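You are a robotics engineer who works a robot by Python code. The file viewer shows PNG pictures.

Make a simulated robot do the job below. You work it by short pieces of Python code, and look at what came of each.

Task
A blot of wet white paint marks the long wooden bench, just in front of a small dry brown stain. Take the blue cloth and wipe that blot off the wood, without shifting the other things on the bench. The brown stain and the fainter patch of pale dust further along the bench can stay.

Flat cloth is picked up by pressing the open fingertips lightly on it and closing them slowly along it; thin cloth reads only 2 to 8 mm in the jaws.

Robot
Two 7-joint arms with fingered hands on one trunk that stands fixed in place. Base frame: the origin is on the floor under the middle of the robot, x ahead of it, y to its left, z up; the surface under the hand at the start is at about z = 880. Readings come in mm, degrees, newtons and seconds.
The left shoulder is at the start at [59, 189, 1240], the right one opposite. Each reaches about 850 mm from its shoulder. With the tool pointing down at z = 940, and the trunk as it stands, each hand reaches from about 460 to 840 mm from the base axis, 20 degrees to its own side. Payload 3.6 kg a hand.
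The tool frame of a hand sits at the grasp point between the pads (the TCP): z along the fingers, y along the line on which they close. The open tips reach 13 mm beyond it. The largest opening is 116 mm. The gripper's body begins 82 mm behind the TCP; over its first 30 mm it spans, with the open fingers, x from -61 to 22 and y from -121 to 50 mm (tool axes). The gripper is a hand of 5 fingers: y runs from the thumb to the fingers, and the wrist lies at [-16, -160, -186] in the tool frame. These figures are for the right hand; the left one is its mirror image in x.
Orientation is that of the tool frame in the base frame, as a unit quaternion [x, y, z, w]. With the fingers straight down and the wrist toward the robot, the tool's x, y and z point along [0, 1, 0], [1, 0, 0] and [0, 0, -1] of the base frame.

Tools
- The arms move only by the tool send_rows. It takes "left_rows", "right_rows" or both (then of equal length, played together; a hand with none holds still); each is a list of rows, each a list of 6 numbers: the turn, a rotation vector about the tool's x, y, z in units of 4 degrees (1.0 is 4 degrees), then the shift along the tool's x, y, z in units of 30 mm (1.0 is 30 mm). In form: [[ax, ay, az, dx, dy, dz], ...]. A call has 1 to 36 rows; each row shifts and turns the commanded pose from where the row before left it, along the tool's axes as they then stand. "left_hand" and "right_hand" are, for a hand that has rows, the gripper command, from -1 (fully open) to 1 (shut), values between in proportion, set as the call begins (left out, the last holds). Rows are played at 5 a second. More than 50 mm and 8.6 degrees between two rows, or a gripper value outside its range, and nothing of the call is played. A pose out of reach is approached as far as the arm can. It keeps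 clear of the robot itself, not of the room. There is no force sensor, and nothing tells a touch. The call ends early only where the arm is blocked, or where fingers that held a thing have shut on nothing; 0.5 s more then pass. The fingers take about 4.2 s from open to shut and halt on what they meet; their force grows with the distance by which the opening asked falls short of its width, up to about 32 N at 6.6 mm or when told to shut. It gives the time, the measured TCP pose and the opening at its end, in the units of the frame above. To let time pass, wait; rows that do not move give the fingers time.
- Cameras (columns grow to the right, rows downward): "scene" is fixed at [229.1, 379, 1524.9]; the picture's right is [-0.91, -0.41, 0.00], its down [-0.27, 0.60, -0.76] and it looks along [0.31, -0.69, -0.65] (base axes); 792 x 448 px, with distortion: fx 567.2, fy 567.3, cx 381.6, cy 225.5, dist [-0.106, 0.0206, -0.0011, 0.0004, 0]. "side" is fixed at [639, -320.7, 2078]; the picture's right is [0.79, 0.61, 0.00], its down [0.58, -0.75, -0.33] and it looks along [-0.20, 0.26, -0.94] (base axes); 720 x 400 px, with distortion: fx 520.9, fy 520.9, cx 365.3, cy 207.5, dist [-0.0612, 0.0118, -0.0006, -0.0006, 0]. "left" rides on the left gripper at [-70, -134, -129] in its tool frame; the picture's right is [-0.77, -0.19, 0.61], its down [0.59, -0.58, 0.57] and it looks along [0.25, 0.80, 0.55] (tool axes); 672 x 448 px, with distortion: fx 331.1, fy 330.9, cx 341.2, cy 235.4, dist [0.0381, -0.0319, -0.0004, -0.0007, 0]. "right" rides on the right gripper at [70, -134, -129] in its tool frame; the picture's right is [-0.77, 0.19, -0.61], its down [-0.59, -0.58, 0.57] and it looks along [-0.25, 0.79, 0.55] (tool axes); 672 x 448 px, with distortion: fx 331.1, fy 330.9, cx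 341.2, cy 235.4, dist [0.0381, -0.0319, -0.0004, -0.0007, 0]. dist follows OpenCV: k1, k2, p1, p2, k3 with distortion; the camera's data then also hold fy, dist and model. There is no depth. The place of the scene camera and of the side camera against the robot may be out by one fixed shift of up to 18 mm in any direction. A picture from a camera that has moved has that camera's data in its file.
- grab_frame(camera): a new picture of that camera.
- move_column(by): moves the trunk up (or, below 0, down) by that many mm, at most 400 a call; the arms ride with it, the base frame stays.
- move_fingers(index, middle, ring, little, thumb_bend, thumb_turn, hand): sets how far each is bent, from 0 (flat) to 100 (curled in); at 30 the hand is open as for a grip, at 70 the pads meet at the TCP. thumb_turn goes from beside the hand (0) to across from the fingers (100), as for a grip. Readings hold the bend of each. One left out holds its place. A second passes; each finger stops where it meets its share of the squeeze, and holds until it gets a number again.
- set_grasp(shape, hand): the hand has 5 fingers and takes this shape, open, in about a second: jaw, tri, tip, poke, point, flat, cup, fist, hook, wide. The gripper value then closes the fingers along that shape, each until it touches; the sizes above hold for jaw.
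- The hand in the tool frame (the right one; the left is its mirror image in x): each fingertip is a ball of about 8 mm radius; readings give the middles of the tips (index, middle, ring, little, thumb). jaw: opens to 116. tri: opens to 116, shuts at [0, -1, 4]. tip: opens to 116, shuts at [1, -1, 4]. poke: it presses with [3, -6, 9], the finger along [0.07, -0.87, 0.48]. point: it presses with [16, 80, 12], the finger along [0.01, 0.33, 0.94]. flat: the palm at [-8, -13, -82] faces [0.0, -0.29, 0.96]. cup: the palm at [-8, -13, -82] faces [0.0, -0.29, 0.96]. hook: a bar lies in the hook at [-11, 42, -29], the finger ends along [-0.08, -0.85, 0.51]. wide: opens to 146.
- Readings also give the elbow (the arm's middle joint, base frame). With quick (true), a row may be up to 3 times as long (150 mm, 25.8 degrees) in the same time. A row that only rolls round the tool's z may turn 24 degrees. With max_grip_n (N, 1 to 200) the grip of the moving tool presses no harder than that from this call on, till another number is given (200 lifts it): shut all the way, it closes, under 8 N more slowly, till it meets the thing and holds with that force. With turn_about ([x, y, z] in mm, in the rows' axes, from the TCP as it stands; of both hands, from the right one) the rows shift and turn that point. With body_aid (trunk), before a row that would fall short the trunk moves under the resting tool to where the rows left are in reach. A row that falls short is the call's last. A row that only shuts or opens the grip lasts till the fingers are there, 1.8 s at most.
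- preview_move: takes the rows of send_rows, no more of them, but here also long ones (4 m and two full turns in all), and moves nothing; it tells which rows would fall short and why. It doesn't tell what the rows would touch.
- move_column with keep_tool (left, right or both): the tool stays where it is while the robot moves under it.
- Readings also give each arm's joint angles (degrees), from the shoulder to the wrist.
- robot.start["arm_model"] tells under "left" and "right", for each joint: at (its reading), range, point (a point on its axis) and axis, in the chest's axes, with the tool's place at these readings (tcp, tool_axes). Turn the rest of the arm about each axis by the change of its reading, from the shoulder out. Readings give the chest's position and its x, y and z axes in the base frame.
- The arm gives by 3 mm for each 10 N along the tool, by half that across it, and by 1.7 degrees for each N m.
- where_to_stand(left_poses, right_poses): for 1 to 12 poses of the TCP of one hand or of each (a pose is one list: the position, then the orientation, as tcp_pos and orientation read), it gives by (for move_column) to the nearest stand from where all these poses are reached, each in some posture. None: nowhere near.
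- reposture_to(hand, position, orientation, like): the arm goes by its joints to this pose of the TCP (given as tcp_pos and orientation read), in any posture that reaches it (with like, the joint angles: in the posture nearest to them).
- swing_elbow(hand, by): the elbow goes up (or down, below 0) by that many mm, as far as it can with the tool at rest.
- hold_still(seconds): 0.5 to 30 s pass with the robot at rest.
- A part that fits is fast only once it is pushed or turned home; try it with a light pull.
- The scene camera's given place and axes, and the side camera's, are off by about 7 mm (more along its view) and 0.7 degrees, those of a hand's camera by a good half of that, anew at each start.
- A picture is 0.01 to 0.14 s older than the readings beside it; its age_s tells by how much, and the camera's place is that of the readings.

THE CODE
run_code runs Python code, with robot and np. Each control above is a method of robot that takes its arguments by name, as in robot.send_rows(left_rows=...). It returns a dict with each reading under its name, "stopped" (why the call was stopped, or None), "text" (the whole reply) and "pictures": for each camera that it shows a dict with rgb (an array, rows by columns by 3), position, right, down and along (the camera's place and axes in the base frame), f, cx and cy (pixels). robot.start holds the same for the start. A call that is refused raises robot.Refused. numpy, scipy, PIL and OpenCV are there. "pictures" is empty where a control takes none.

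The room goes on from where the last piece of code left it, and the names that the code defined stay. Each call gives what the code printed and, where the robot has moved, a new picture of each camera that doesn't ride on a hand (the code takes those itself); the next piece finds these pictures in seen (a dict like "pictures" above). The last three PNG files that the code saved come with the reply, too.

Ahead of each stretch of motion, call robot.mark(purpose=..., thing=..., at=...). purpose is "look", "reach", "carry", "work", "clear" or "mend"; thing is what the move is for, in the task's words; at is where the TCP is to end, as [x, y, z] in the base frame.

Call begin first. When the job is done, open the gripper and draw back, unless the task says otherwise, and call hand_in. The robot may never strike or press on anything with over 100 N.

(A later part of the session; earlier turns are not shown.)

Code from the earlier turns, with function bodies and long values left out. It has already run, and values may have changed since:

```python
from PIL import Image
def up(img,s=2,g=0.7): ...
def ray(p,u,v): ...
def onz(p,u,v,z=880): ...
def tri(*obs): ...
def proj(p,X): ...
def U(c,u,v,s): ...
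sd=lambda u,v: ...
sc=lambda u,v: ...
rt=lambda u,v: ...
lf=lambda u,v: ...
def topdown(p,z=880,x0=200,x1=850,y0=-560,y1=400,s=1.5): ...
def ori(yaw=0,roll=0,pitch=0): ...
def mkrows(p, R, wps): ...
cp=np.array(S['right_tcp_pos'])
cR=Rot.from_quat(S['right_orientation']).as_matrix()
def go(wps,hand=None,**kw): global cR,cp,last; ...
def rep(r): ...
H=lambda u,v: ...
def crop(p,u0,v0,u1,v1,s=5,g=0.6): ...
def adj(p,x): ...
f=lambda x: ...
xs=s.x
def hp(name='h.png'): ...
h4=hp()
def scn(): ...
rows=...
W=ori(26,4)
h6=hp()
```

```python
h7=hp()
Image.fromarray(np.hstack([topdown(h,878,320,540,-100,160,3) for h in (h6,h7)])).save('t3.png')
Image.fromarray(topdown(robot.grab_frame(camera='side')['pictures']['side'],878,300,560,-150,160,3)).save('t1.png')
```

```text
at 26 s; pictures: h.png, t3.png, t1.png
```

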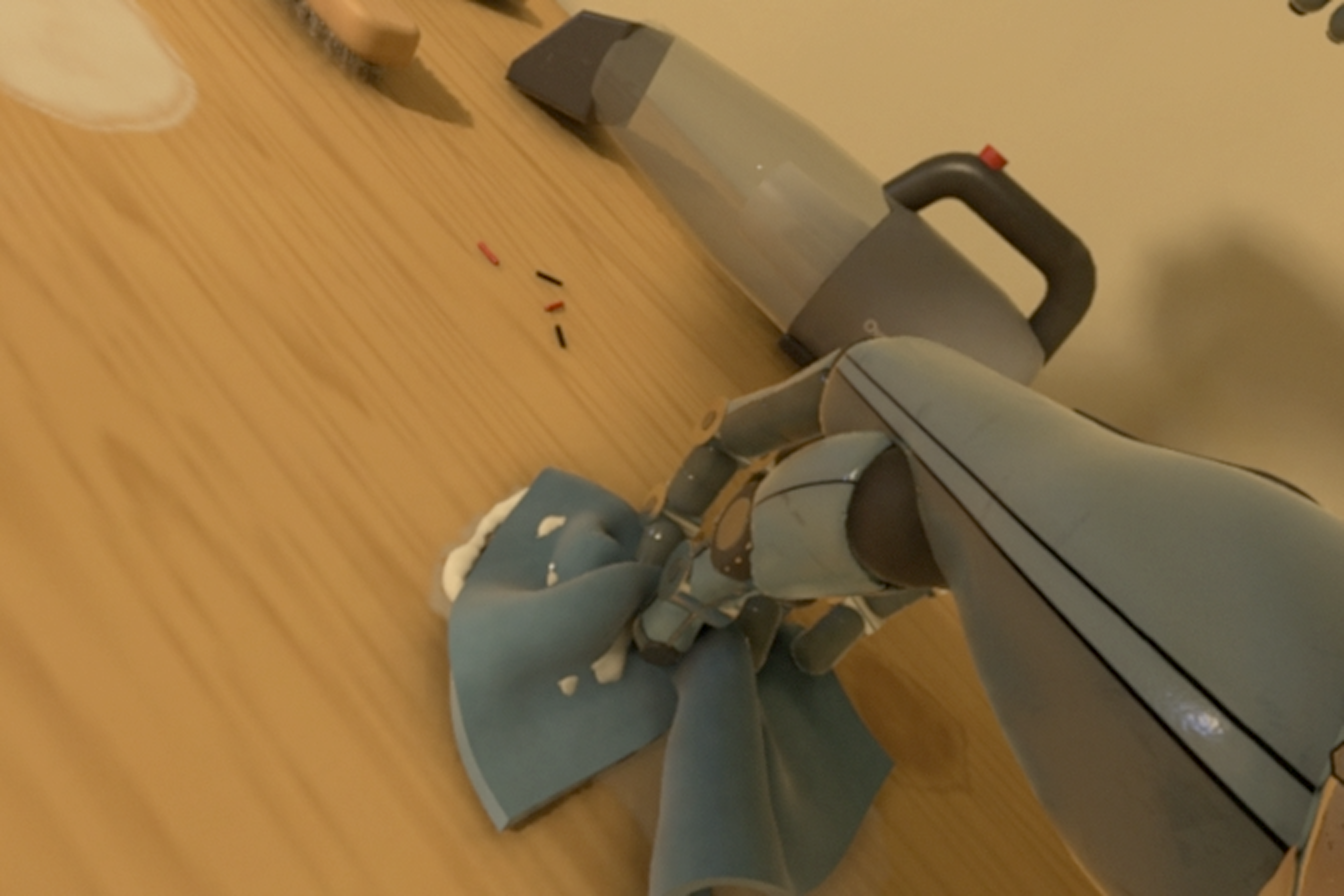

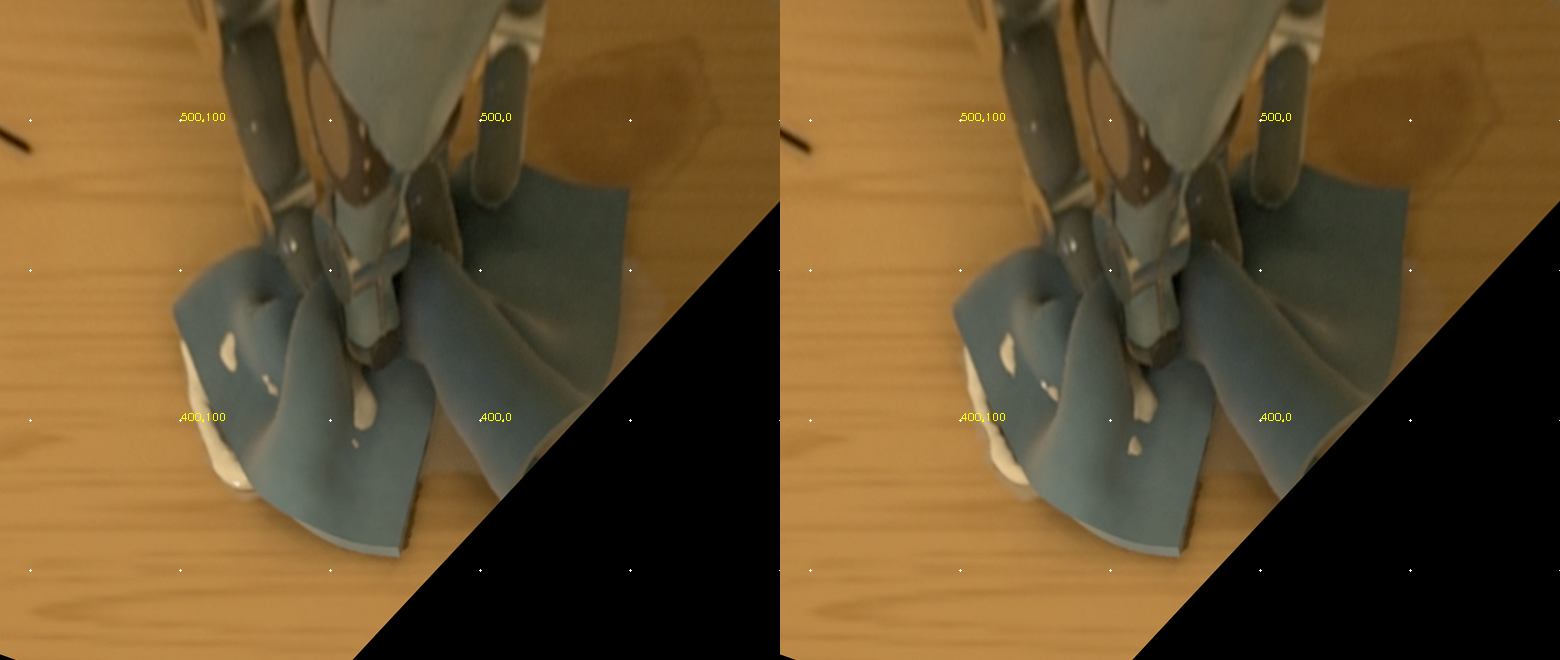

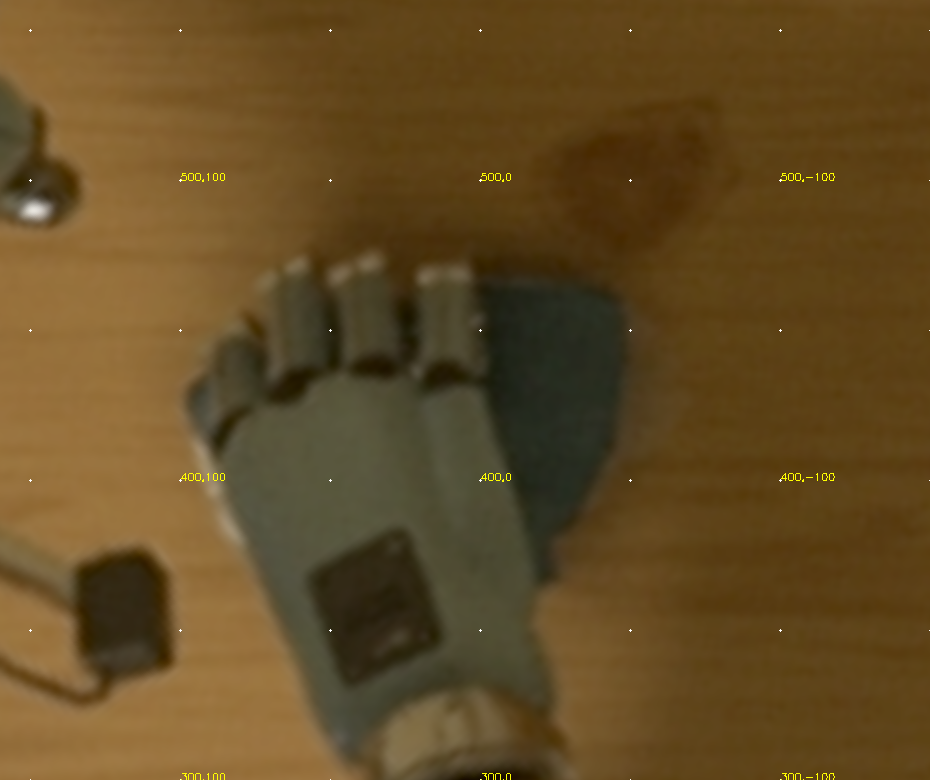

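```python
robot.hold_still(seconds=3)
h8=robot.grab_frame(camera='right')['pictures']['right']
Image.fromarray(np.hstack([crop(h,200,220,350,430,3.5,.9) for h in (h6,h7,h8)])).save('t3.png')
```

```text
at 29 s; pictures: scene, side, t3.png
```

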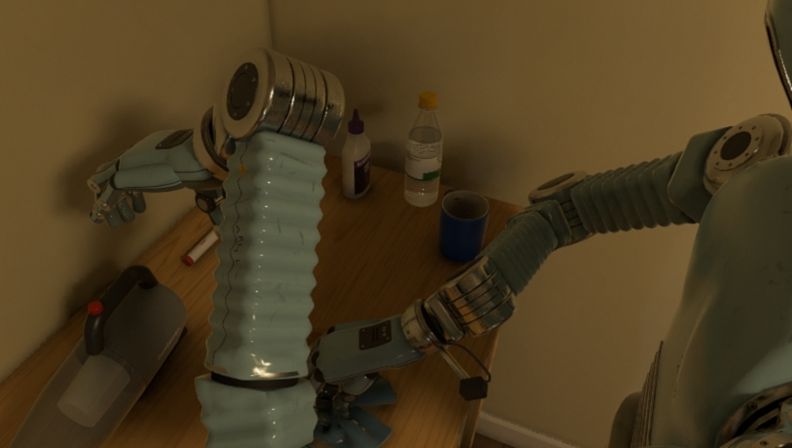

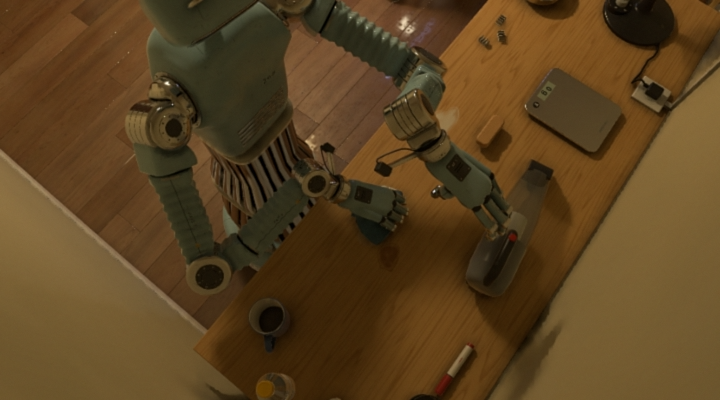

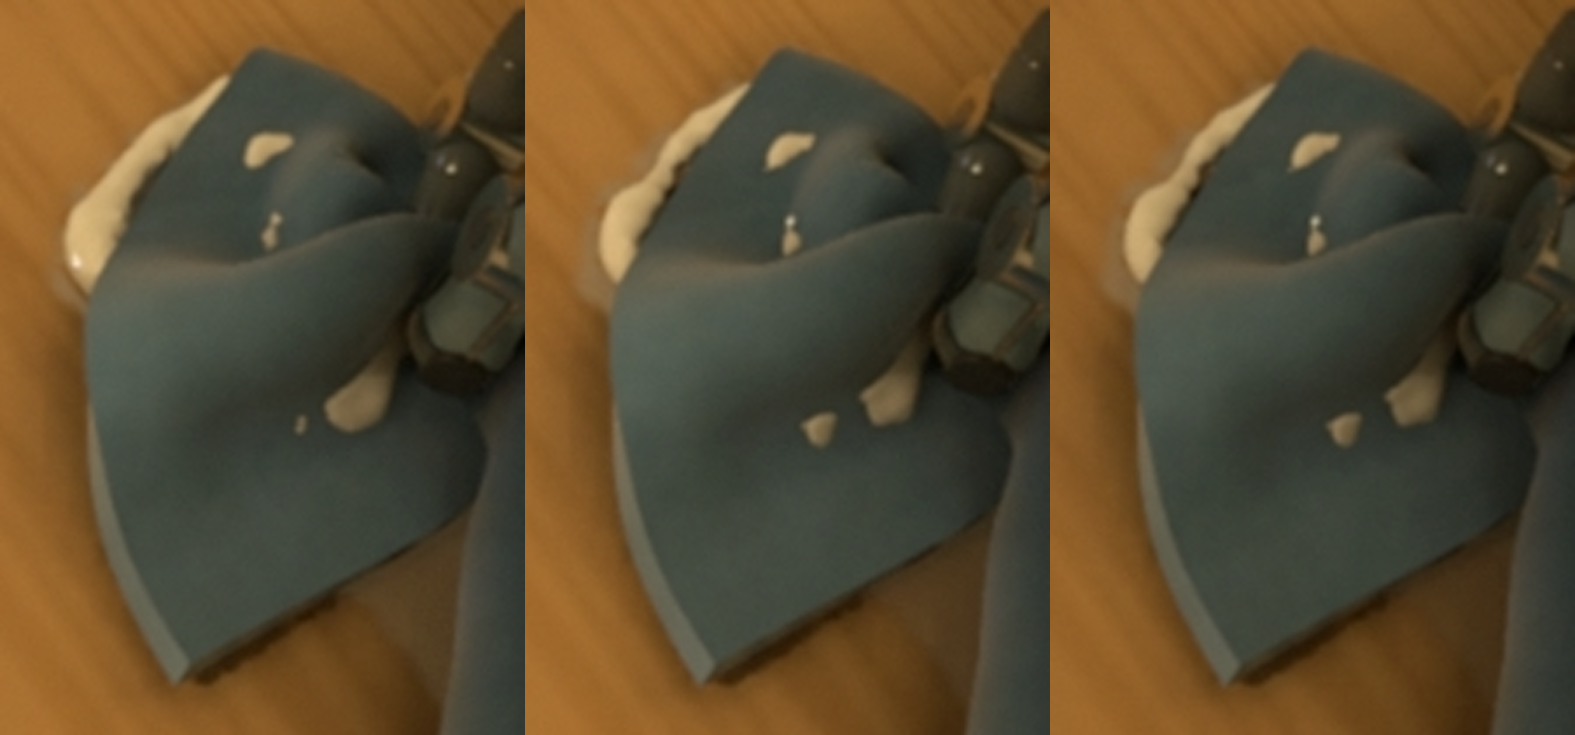

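```python
W=ori(33,4)
wps=[([426,42,930],ori(27,4),3),([415,75,955],ori(30,4),3),([403,112,945],W,3)]
rows,_,_=mkrows(cp,cR,wps+[([398,118,894],W,1),([405,-30,894],W,1)])
t=robot.preview_move(right_rows=rows)['text'];print(t)
if t.startswith('every'):
    robot.mark(purpose='work',thing='blot of white paint',at=[398,118,894])
    go(wps)
    h9=hp()
    Image.fromarray(crop(scn(),280,180,520,448,4)).save('c1.png')
    Image.fromarray(topdown(robot.grab_frame(camera='side')['pictures']['side'],878,300,560,-150,200,3)).save('t1.png')
```

```text
every row is in reach
right fingertips at the last pose, as now bent (base frame): [[407.0, -17.0, 889.0], [417.0, -33.0, 888.0], [421.0, -51.0, 891.0], [432.0, -64.0, 906.0], [397.0, -33.0, 893.0]]
t 31.3 stopped None cmd [403. 112. 945.] meas [403.8 112.4 943. ] drot [-0.03 -0.46 -0.23] w 14.7 bend [69.0, 69.0, 72.0, 72.0, 60.0, 100.0]
 tips tool [[9.2, 8.9, 4.8], [-10.3, 9.6, 3.8], [-27.1, 1.6, -0.2], [-43.1, 4.3, -16.0], [2.4, -8.3, 0.3]]
 tips [[406.1, 125.2, 938.8], [417.3, 109.3, 938.6], [420.0, 90.6, 941.5], [431.5, 77.9, 956.3], [395.5, 109.9, 942.8]]
 q [46.8, 25.8, -59.5, 127.7, 16.3, -83.8, 56.5] elbow [280.5, -268.6, 1030.8] chest [19.9, -0.5, 1229.5]
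at 33 s; pictures: scene, side, h.png, c1.png, t1.png
```

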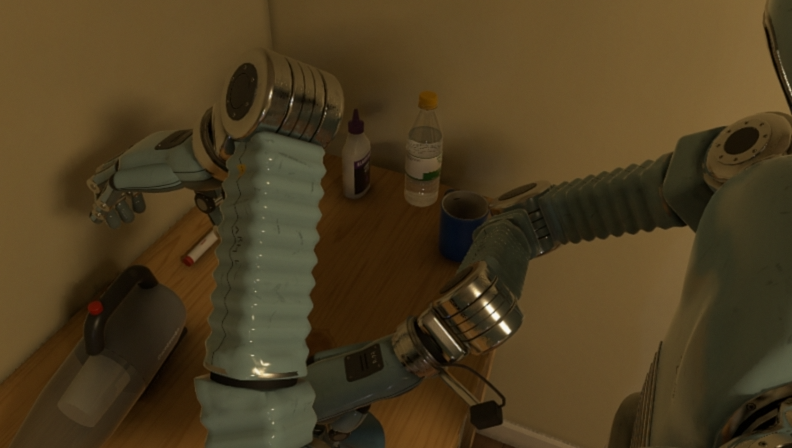

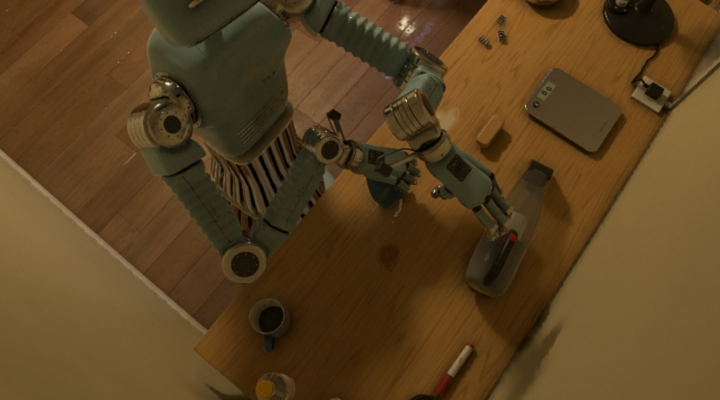

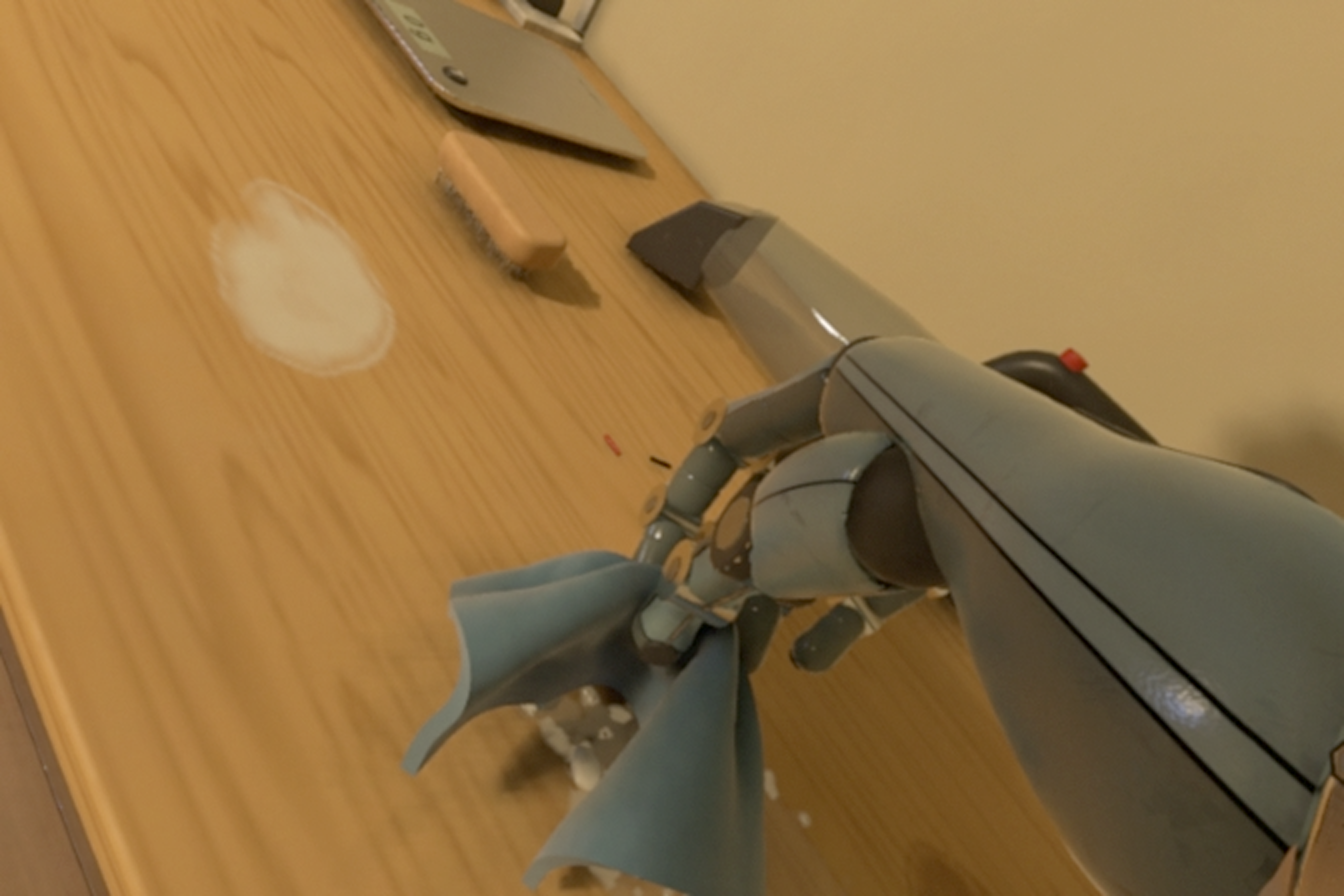

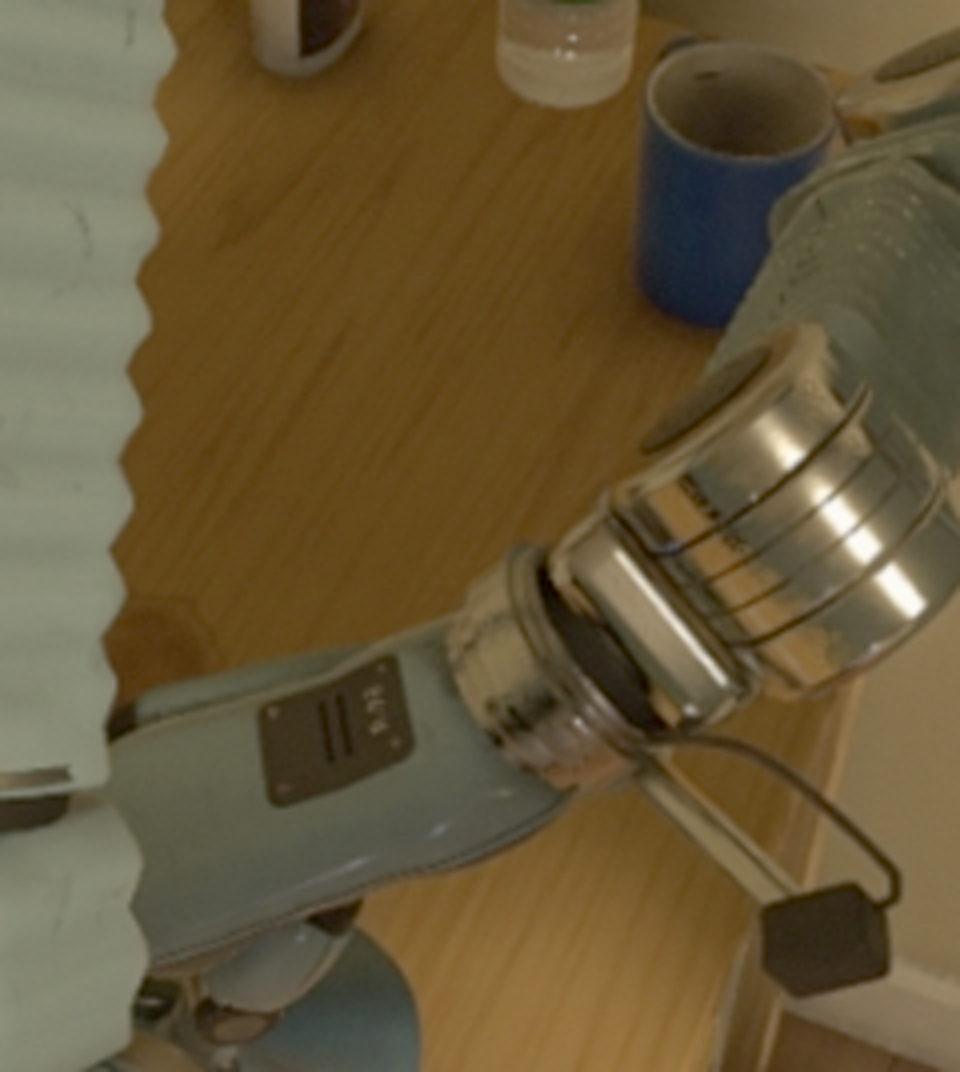

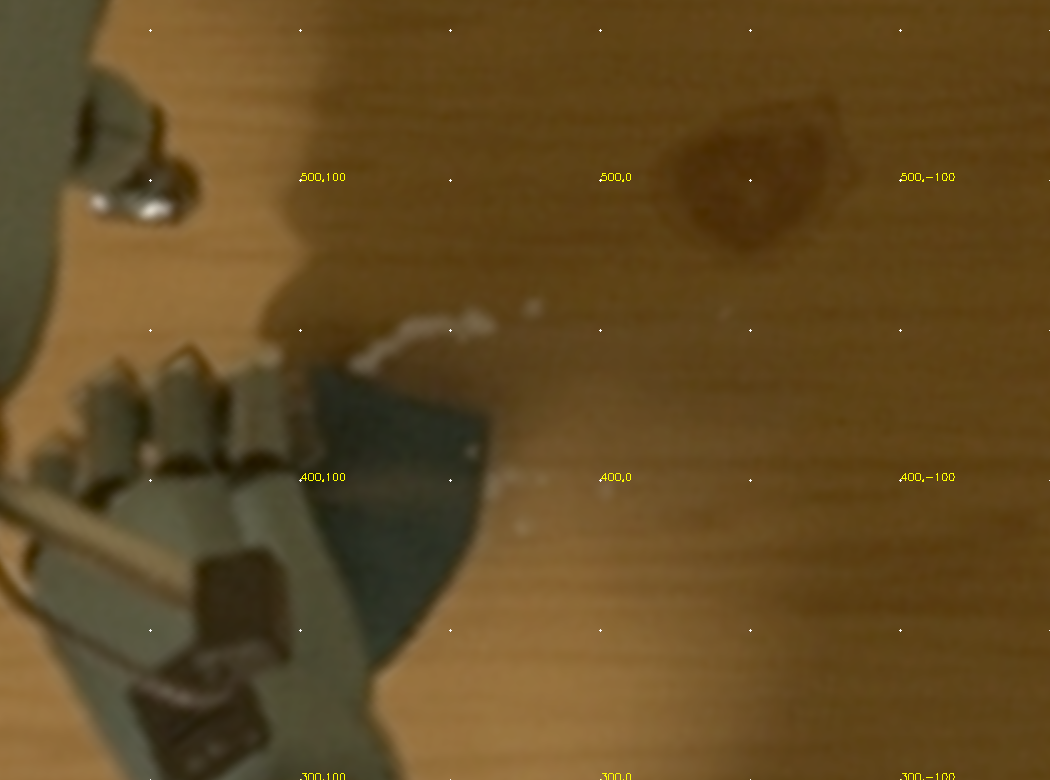

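```python
print([onz(h9,u/2,v/2,878).round() for u,v in [(528,708),(590,695),(585,770),(604,876),(804,820)]])
robot.mark(purpose='work',thing='blot of white paint',at=[418,20,894])
go([([405,122,915],W,3),([406,120,895],W,4),([410,85,893.5],ori(31,4),8),([418,20,893.5],ori(28,4),16)])
h10=hp()
Image.fromarray(crop(scn(),280,180,520,448,4)).save('c1.png')
def sdp():
    p=robot.grab_frame(camera='side')['pictures']['side'];Image.fromarray(topdown(p,878,300,560,-200,200,3)).save('t1.png');return p
sdp();
```

```text
[array([382., 116., 878.]), array([405., 109., 878.]), array([388.,  90., 878.]), array([376.,  63., 878.]), array([458.,  27., 878.])]
t 40.2 stopped None cmd [418.   20.  893.5] meas [417.5  22.3 897.6] drot [-0.28  0.19 -0.36] w 14.6 bend [69.0, 69.0, 72.0, 72.0, 60.0, 100.0]
 tips tool [[8.7, 8.8, 3.1], [-10.3, 9.6, 3.8], [-27.1, 1.6, -0.2], [-43.1, 4.3, -16.0], [0.8, -8.4, 0.8]]
 tips [[421.0, 34.3, 895.2], [430.7, 18.1, 893.1], [431.8, -0.7, 895.8], [442.2, -14.6, 910.4], [409.7, 19.1, 896.8]]
 q [36.8, 41.5, -58.1, 130.9, 13.8, -71.2, 57.6] elbow [230.6, -361.0, 1034.2] chest [19.3, -0.2, 1229.6]
at 41 s; pictures: scene, side, h.png, c1.png, t1.png
```

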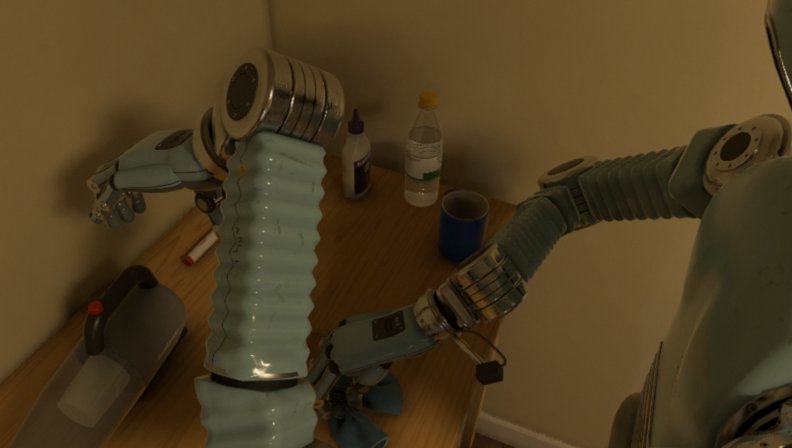

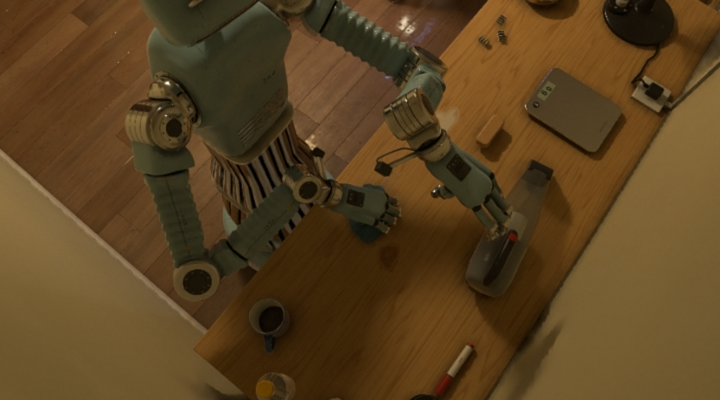

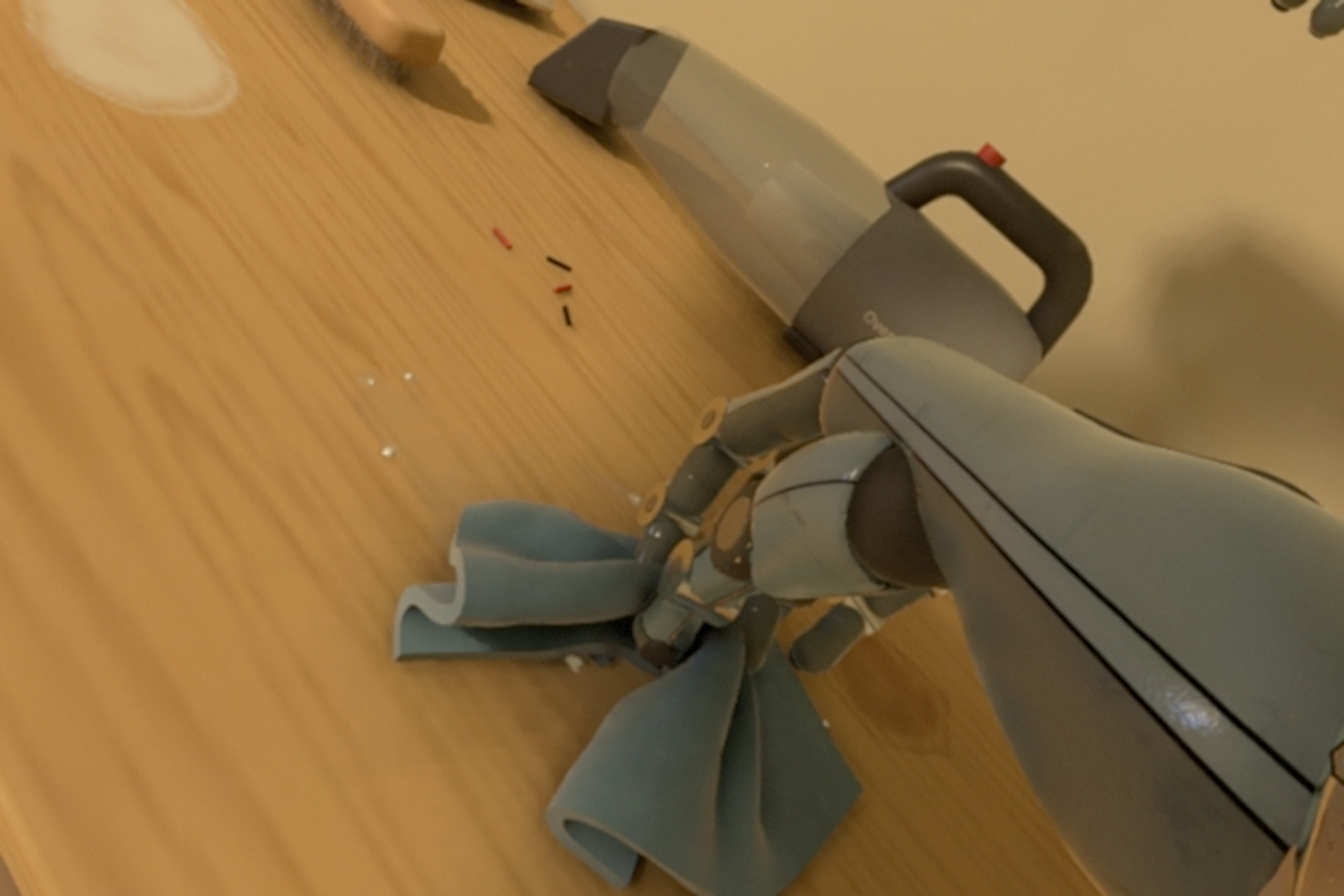

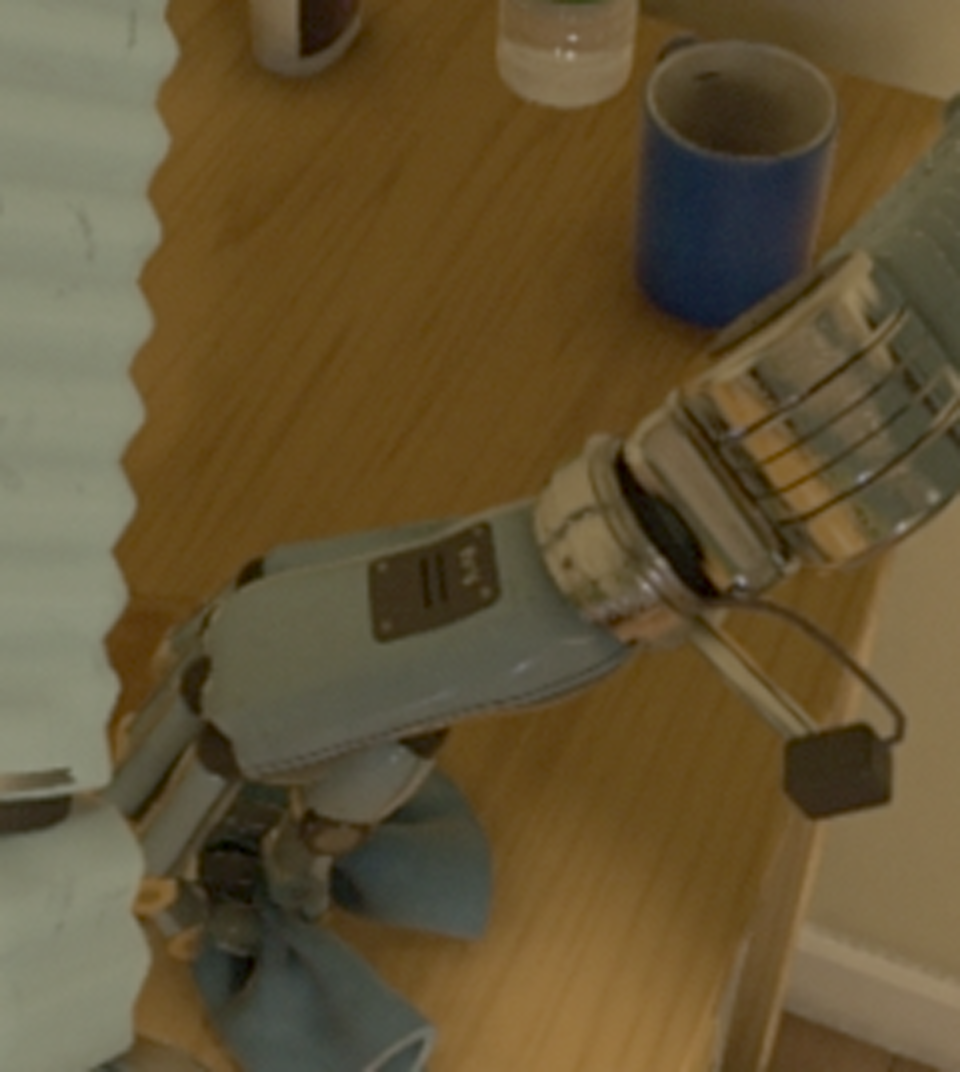

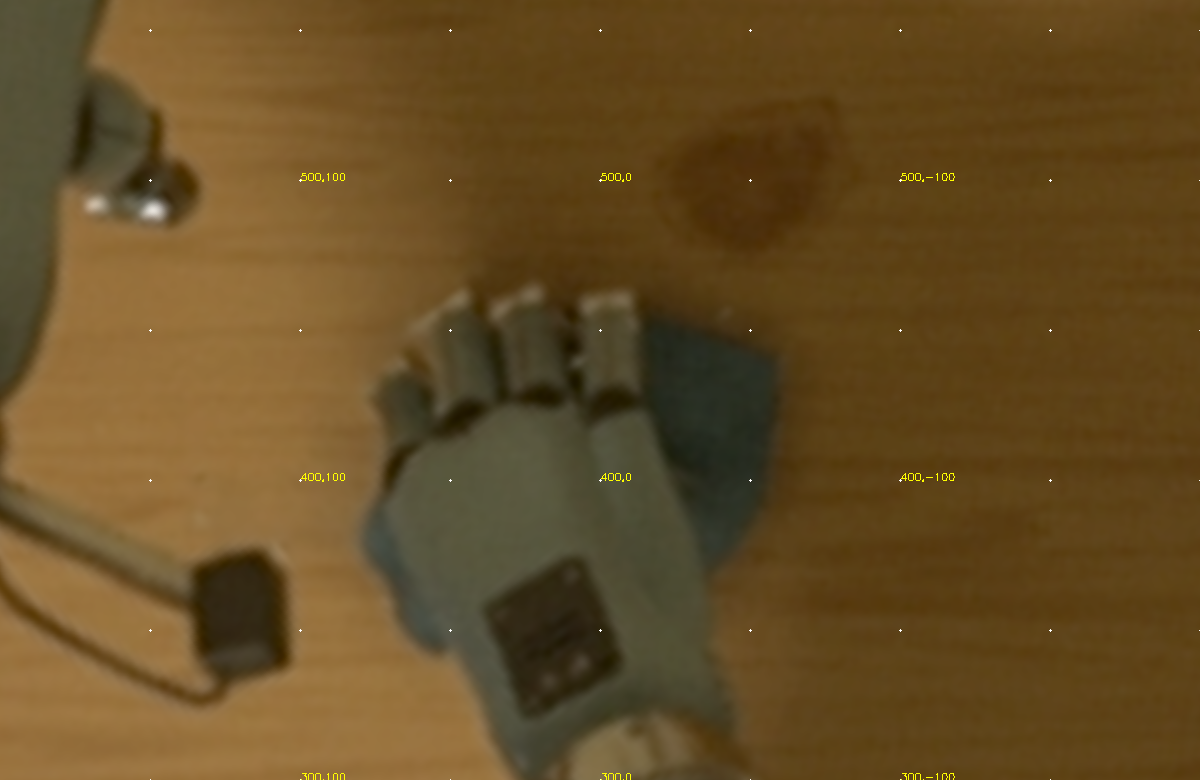

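```python
print([onz(h10,u/2,v/2,878).round() for u,v in [(371,381),(408,377),(388,452),(635,498),(573,663),(825,722)]])
robot.mark(purpose='work',thing='blot of white paint',at=[440,-95,894])
W=ori(24,4)
go([([432,-5,893.5],ori(27,4),5),([442,-40,893.5],ori(26,4),6),([442,-100,893.5],W,10)])
h11=hp()
Image.fromarray(topdown(h11,878,300,560,-200,200,3)).save('t3.png')
sdp();
```

```text
[array([390., 134., 878.]), array([402., 134., 878.]), array([380., 108., 878.]), array([453.,  64., 878.]), array([388.,  28., 878.]), array([457., -37., 878.])]
t 45.2 stopped None cmd [ 442.  -100.   893.5] meas [441.7 -97.6 897.8] drot [-0.3   0.16 -0.19] w 14.7 bend [69.0, 69.0, 72.0, 72.0, 60.0, 100.0]
 tips tool [[8.7, 8.8, 3.1], [-10.3, 9.6, 3.8], [-27.1, 1.6, -0.2], [-43.1, 4.3, -16.0], [0.8, -8.4, 0.8]]
 tips [[446.1, -85.9, 895.4], [454.6, -102.8, 893.3], [454.2, -121.6, 896.0], [463.6, -136.1, 910.7], [433.7, -100.3, 897.0]]
 q [29.6, 62.7, -49.9, 132.1, 21.9, -54.5, 57.0] elbow [170.6, -449.3, 1100.2] chest [19.4, -0.2, 1229.4]
at 45 s; pictures: scene, side, h.png, t3.png, t1.png
```

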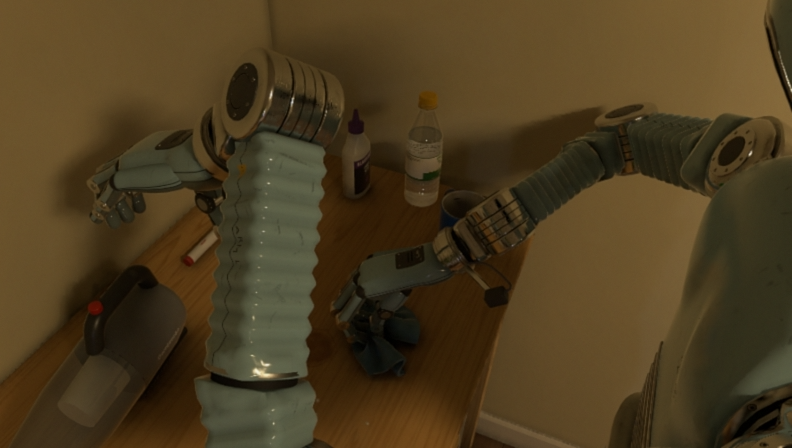

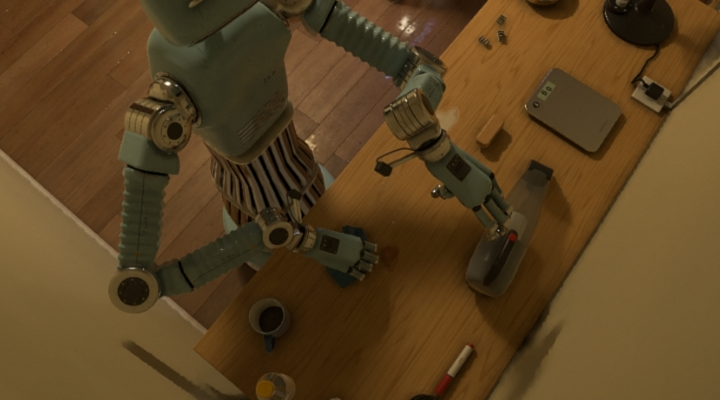

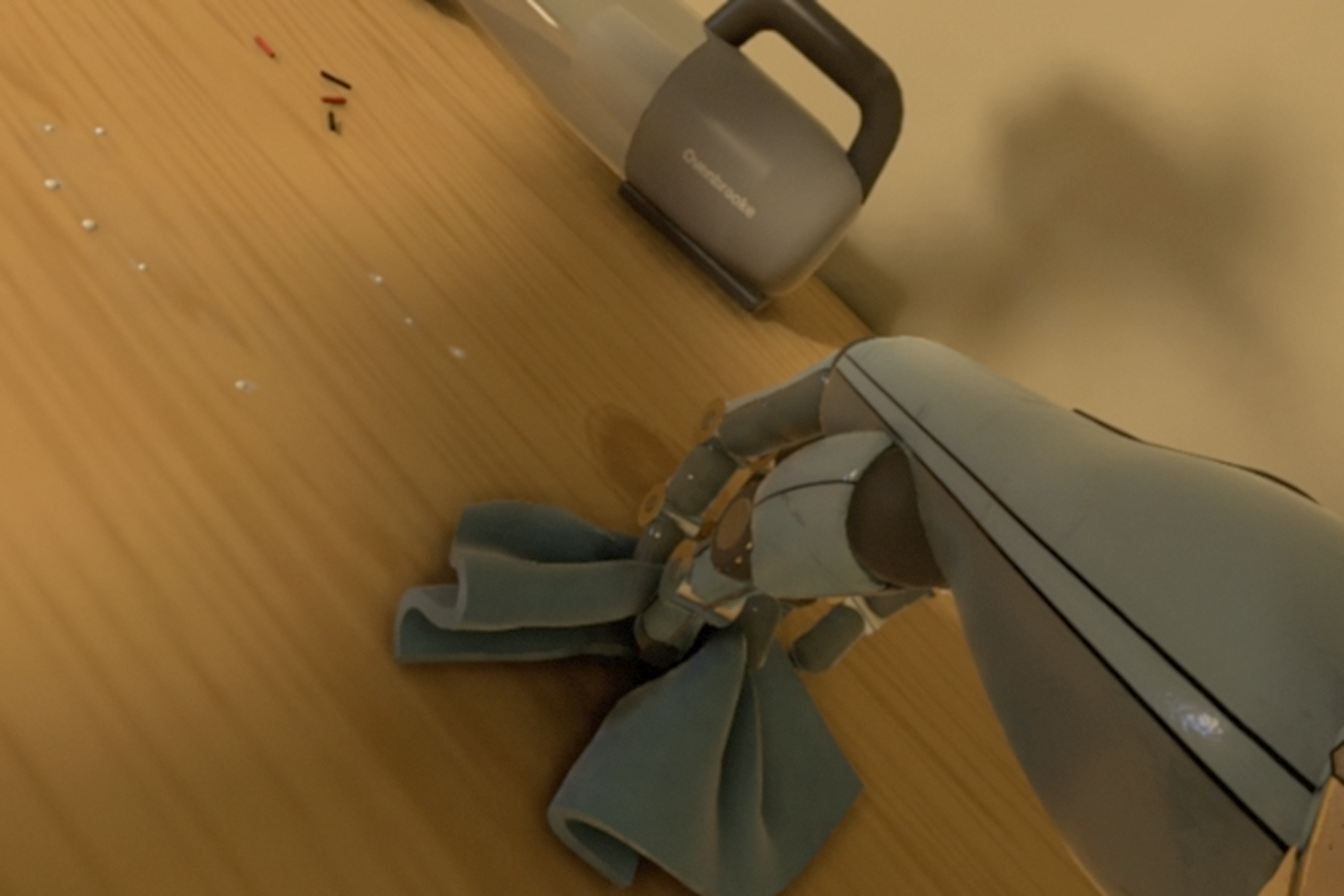

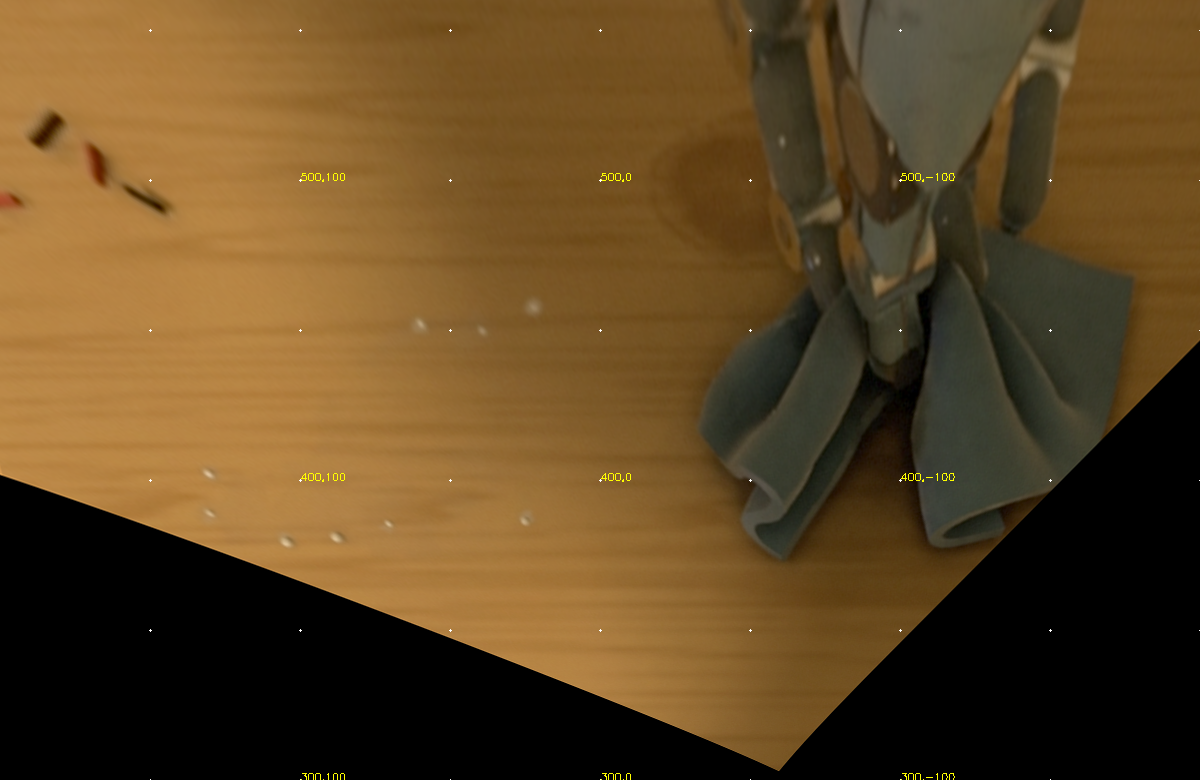

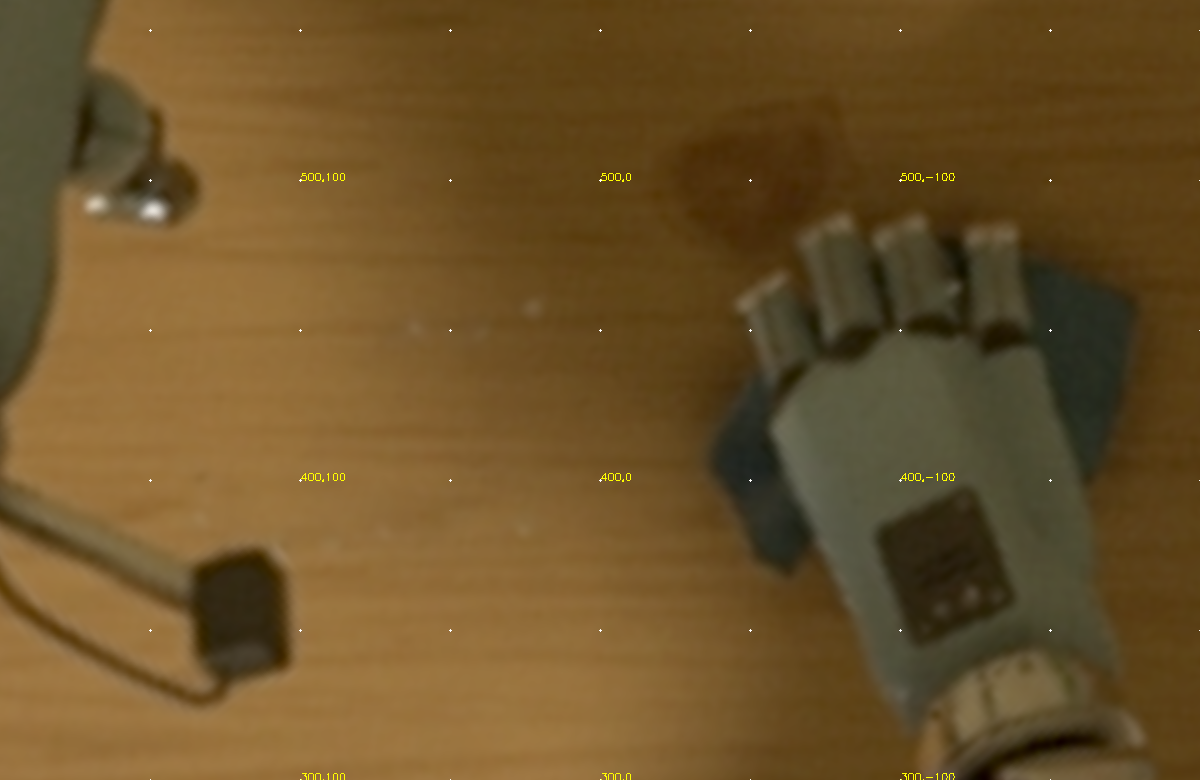

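```python
z=894
w1=[([447,0,z],ori(26,4),8),([447,80,z],ori(29,4),12),([430,115,z],ori(32,4),5),([402,152,z],ori(35,4),6),([386,155,z],ori(36,4),3)]
w2=[([376,125,z],ori(35,4),5),([374,70,z],ori(33,4),9),([380,5,z],ori(31,4),10),([402,-45,z],ori(28,4),6),([420,-105,z],ori(24,4),6)]
rows,_,_=mkrows(cp,cR,[(a,b,2) for a,b,c in w1+w2])
t=robot.preview_move(right_rows=rows)['text'];print(t)
if t.startswith('every'):
    robot.mark(purpose='work',thing='blot of white paint',at=[420,-105,894])
    r=go(w1)
    if r['stopped'] is None:
        go(w2)
    h12=hp()
    Image.fromarray(topdown(h12,878,300,560,-200,250,3)).save('t3.png')
    sdp();
```

```text
every row is in reach
right fingertips at the last pose, as now bent (base frame): [[424.0, -93.0, 891.0], [432.0, -110.0, 889.0], [432.0, -129.0, 892.0], [441.0, -143.0, 907.0], [412.0, -107.0, 894.0]]
t 52.3 stopped None cmd [386. 155. 894.] meas [386.6 156.3 898. ] drot [-0.33  0.15  0.14] w 14.8 bend [69.0, 69.0, 72.0, 72.0, 60.0, 100.0]
 tips tool [[8.7, 8.8, 3.1], [-10.3, 9.6, 3.8], [-27.1, 1.6, -0.2], [-43.1, 4.3, -16.0], [2.4, -8.0, -0.4]]
 tips [[388.5, 168.7, 895.6], [400.3, 153.8, 893.5], [403.7, 135.3, 896.2], [415.9, 123.0, 910.9], [378.7, 153.5, 898.5]]
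 q [44.9, 20.3, -66.6, 120.0, 9.5, -77.4, 57.7] elbow [264.8, -243.7, 1010.6] chest [19.7, -0.6, 1229.7]
t 60.3 stopped None cmd [ 420. -105.  894.] meas [ 420.2 -104.4  898.1] drot [-0.18  0.35 -0.03] w 15.0 bend [69.0, 69.0, 72.0, 72.0, 60.0, 100.0]
 tips tool [[8.7, 8.8, 3.1], [-10.3, 9.6, 3.8], [-27.1, 1.6, -0.2], [-43.1, 4.3, -16.0], [1.7, -8.2, 0.1]]
 tips [[424.6, -92.7, 895.7], [433.0, -109.6, 893.6], [432.7, -128.4, 896.2], [442.1, -143.0, 910.8], [412.0, -106.2, 898.1]]
 q [28.9, 66.5, -52.4, 136.0, 18.8, -53.9, 61.4] elbow [162.3, -459.3, 1109.6] chest [19.4, -0.3, 1229.4]
at 60 s; pictures: scene, side, h.png, t3.png, t1.png
```

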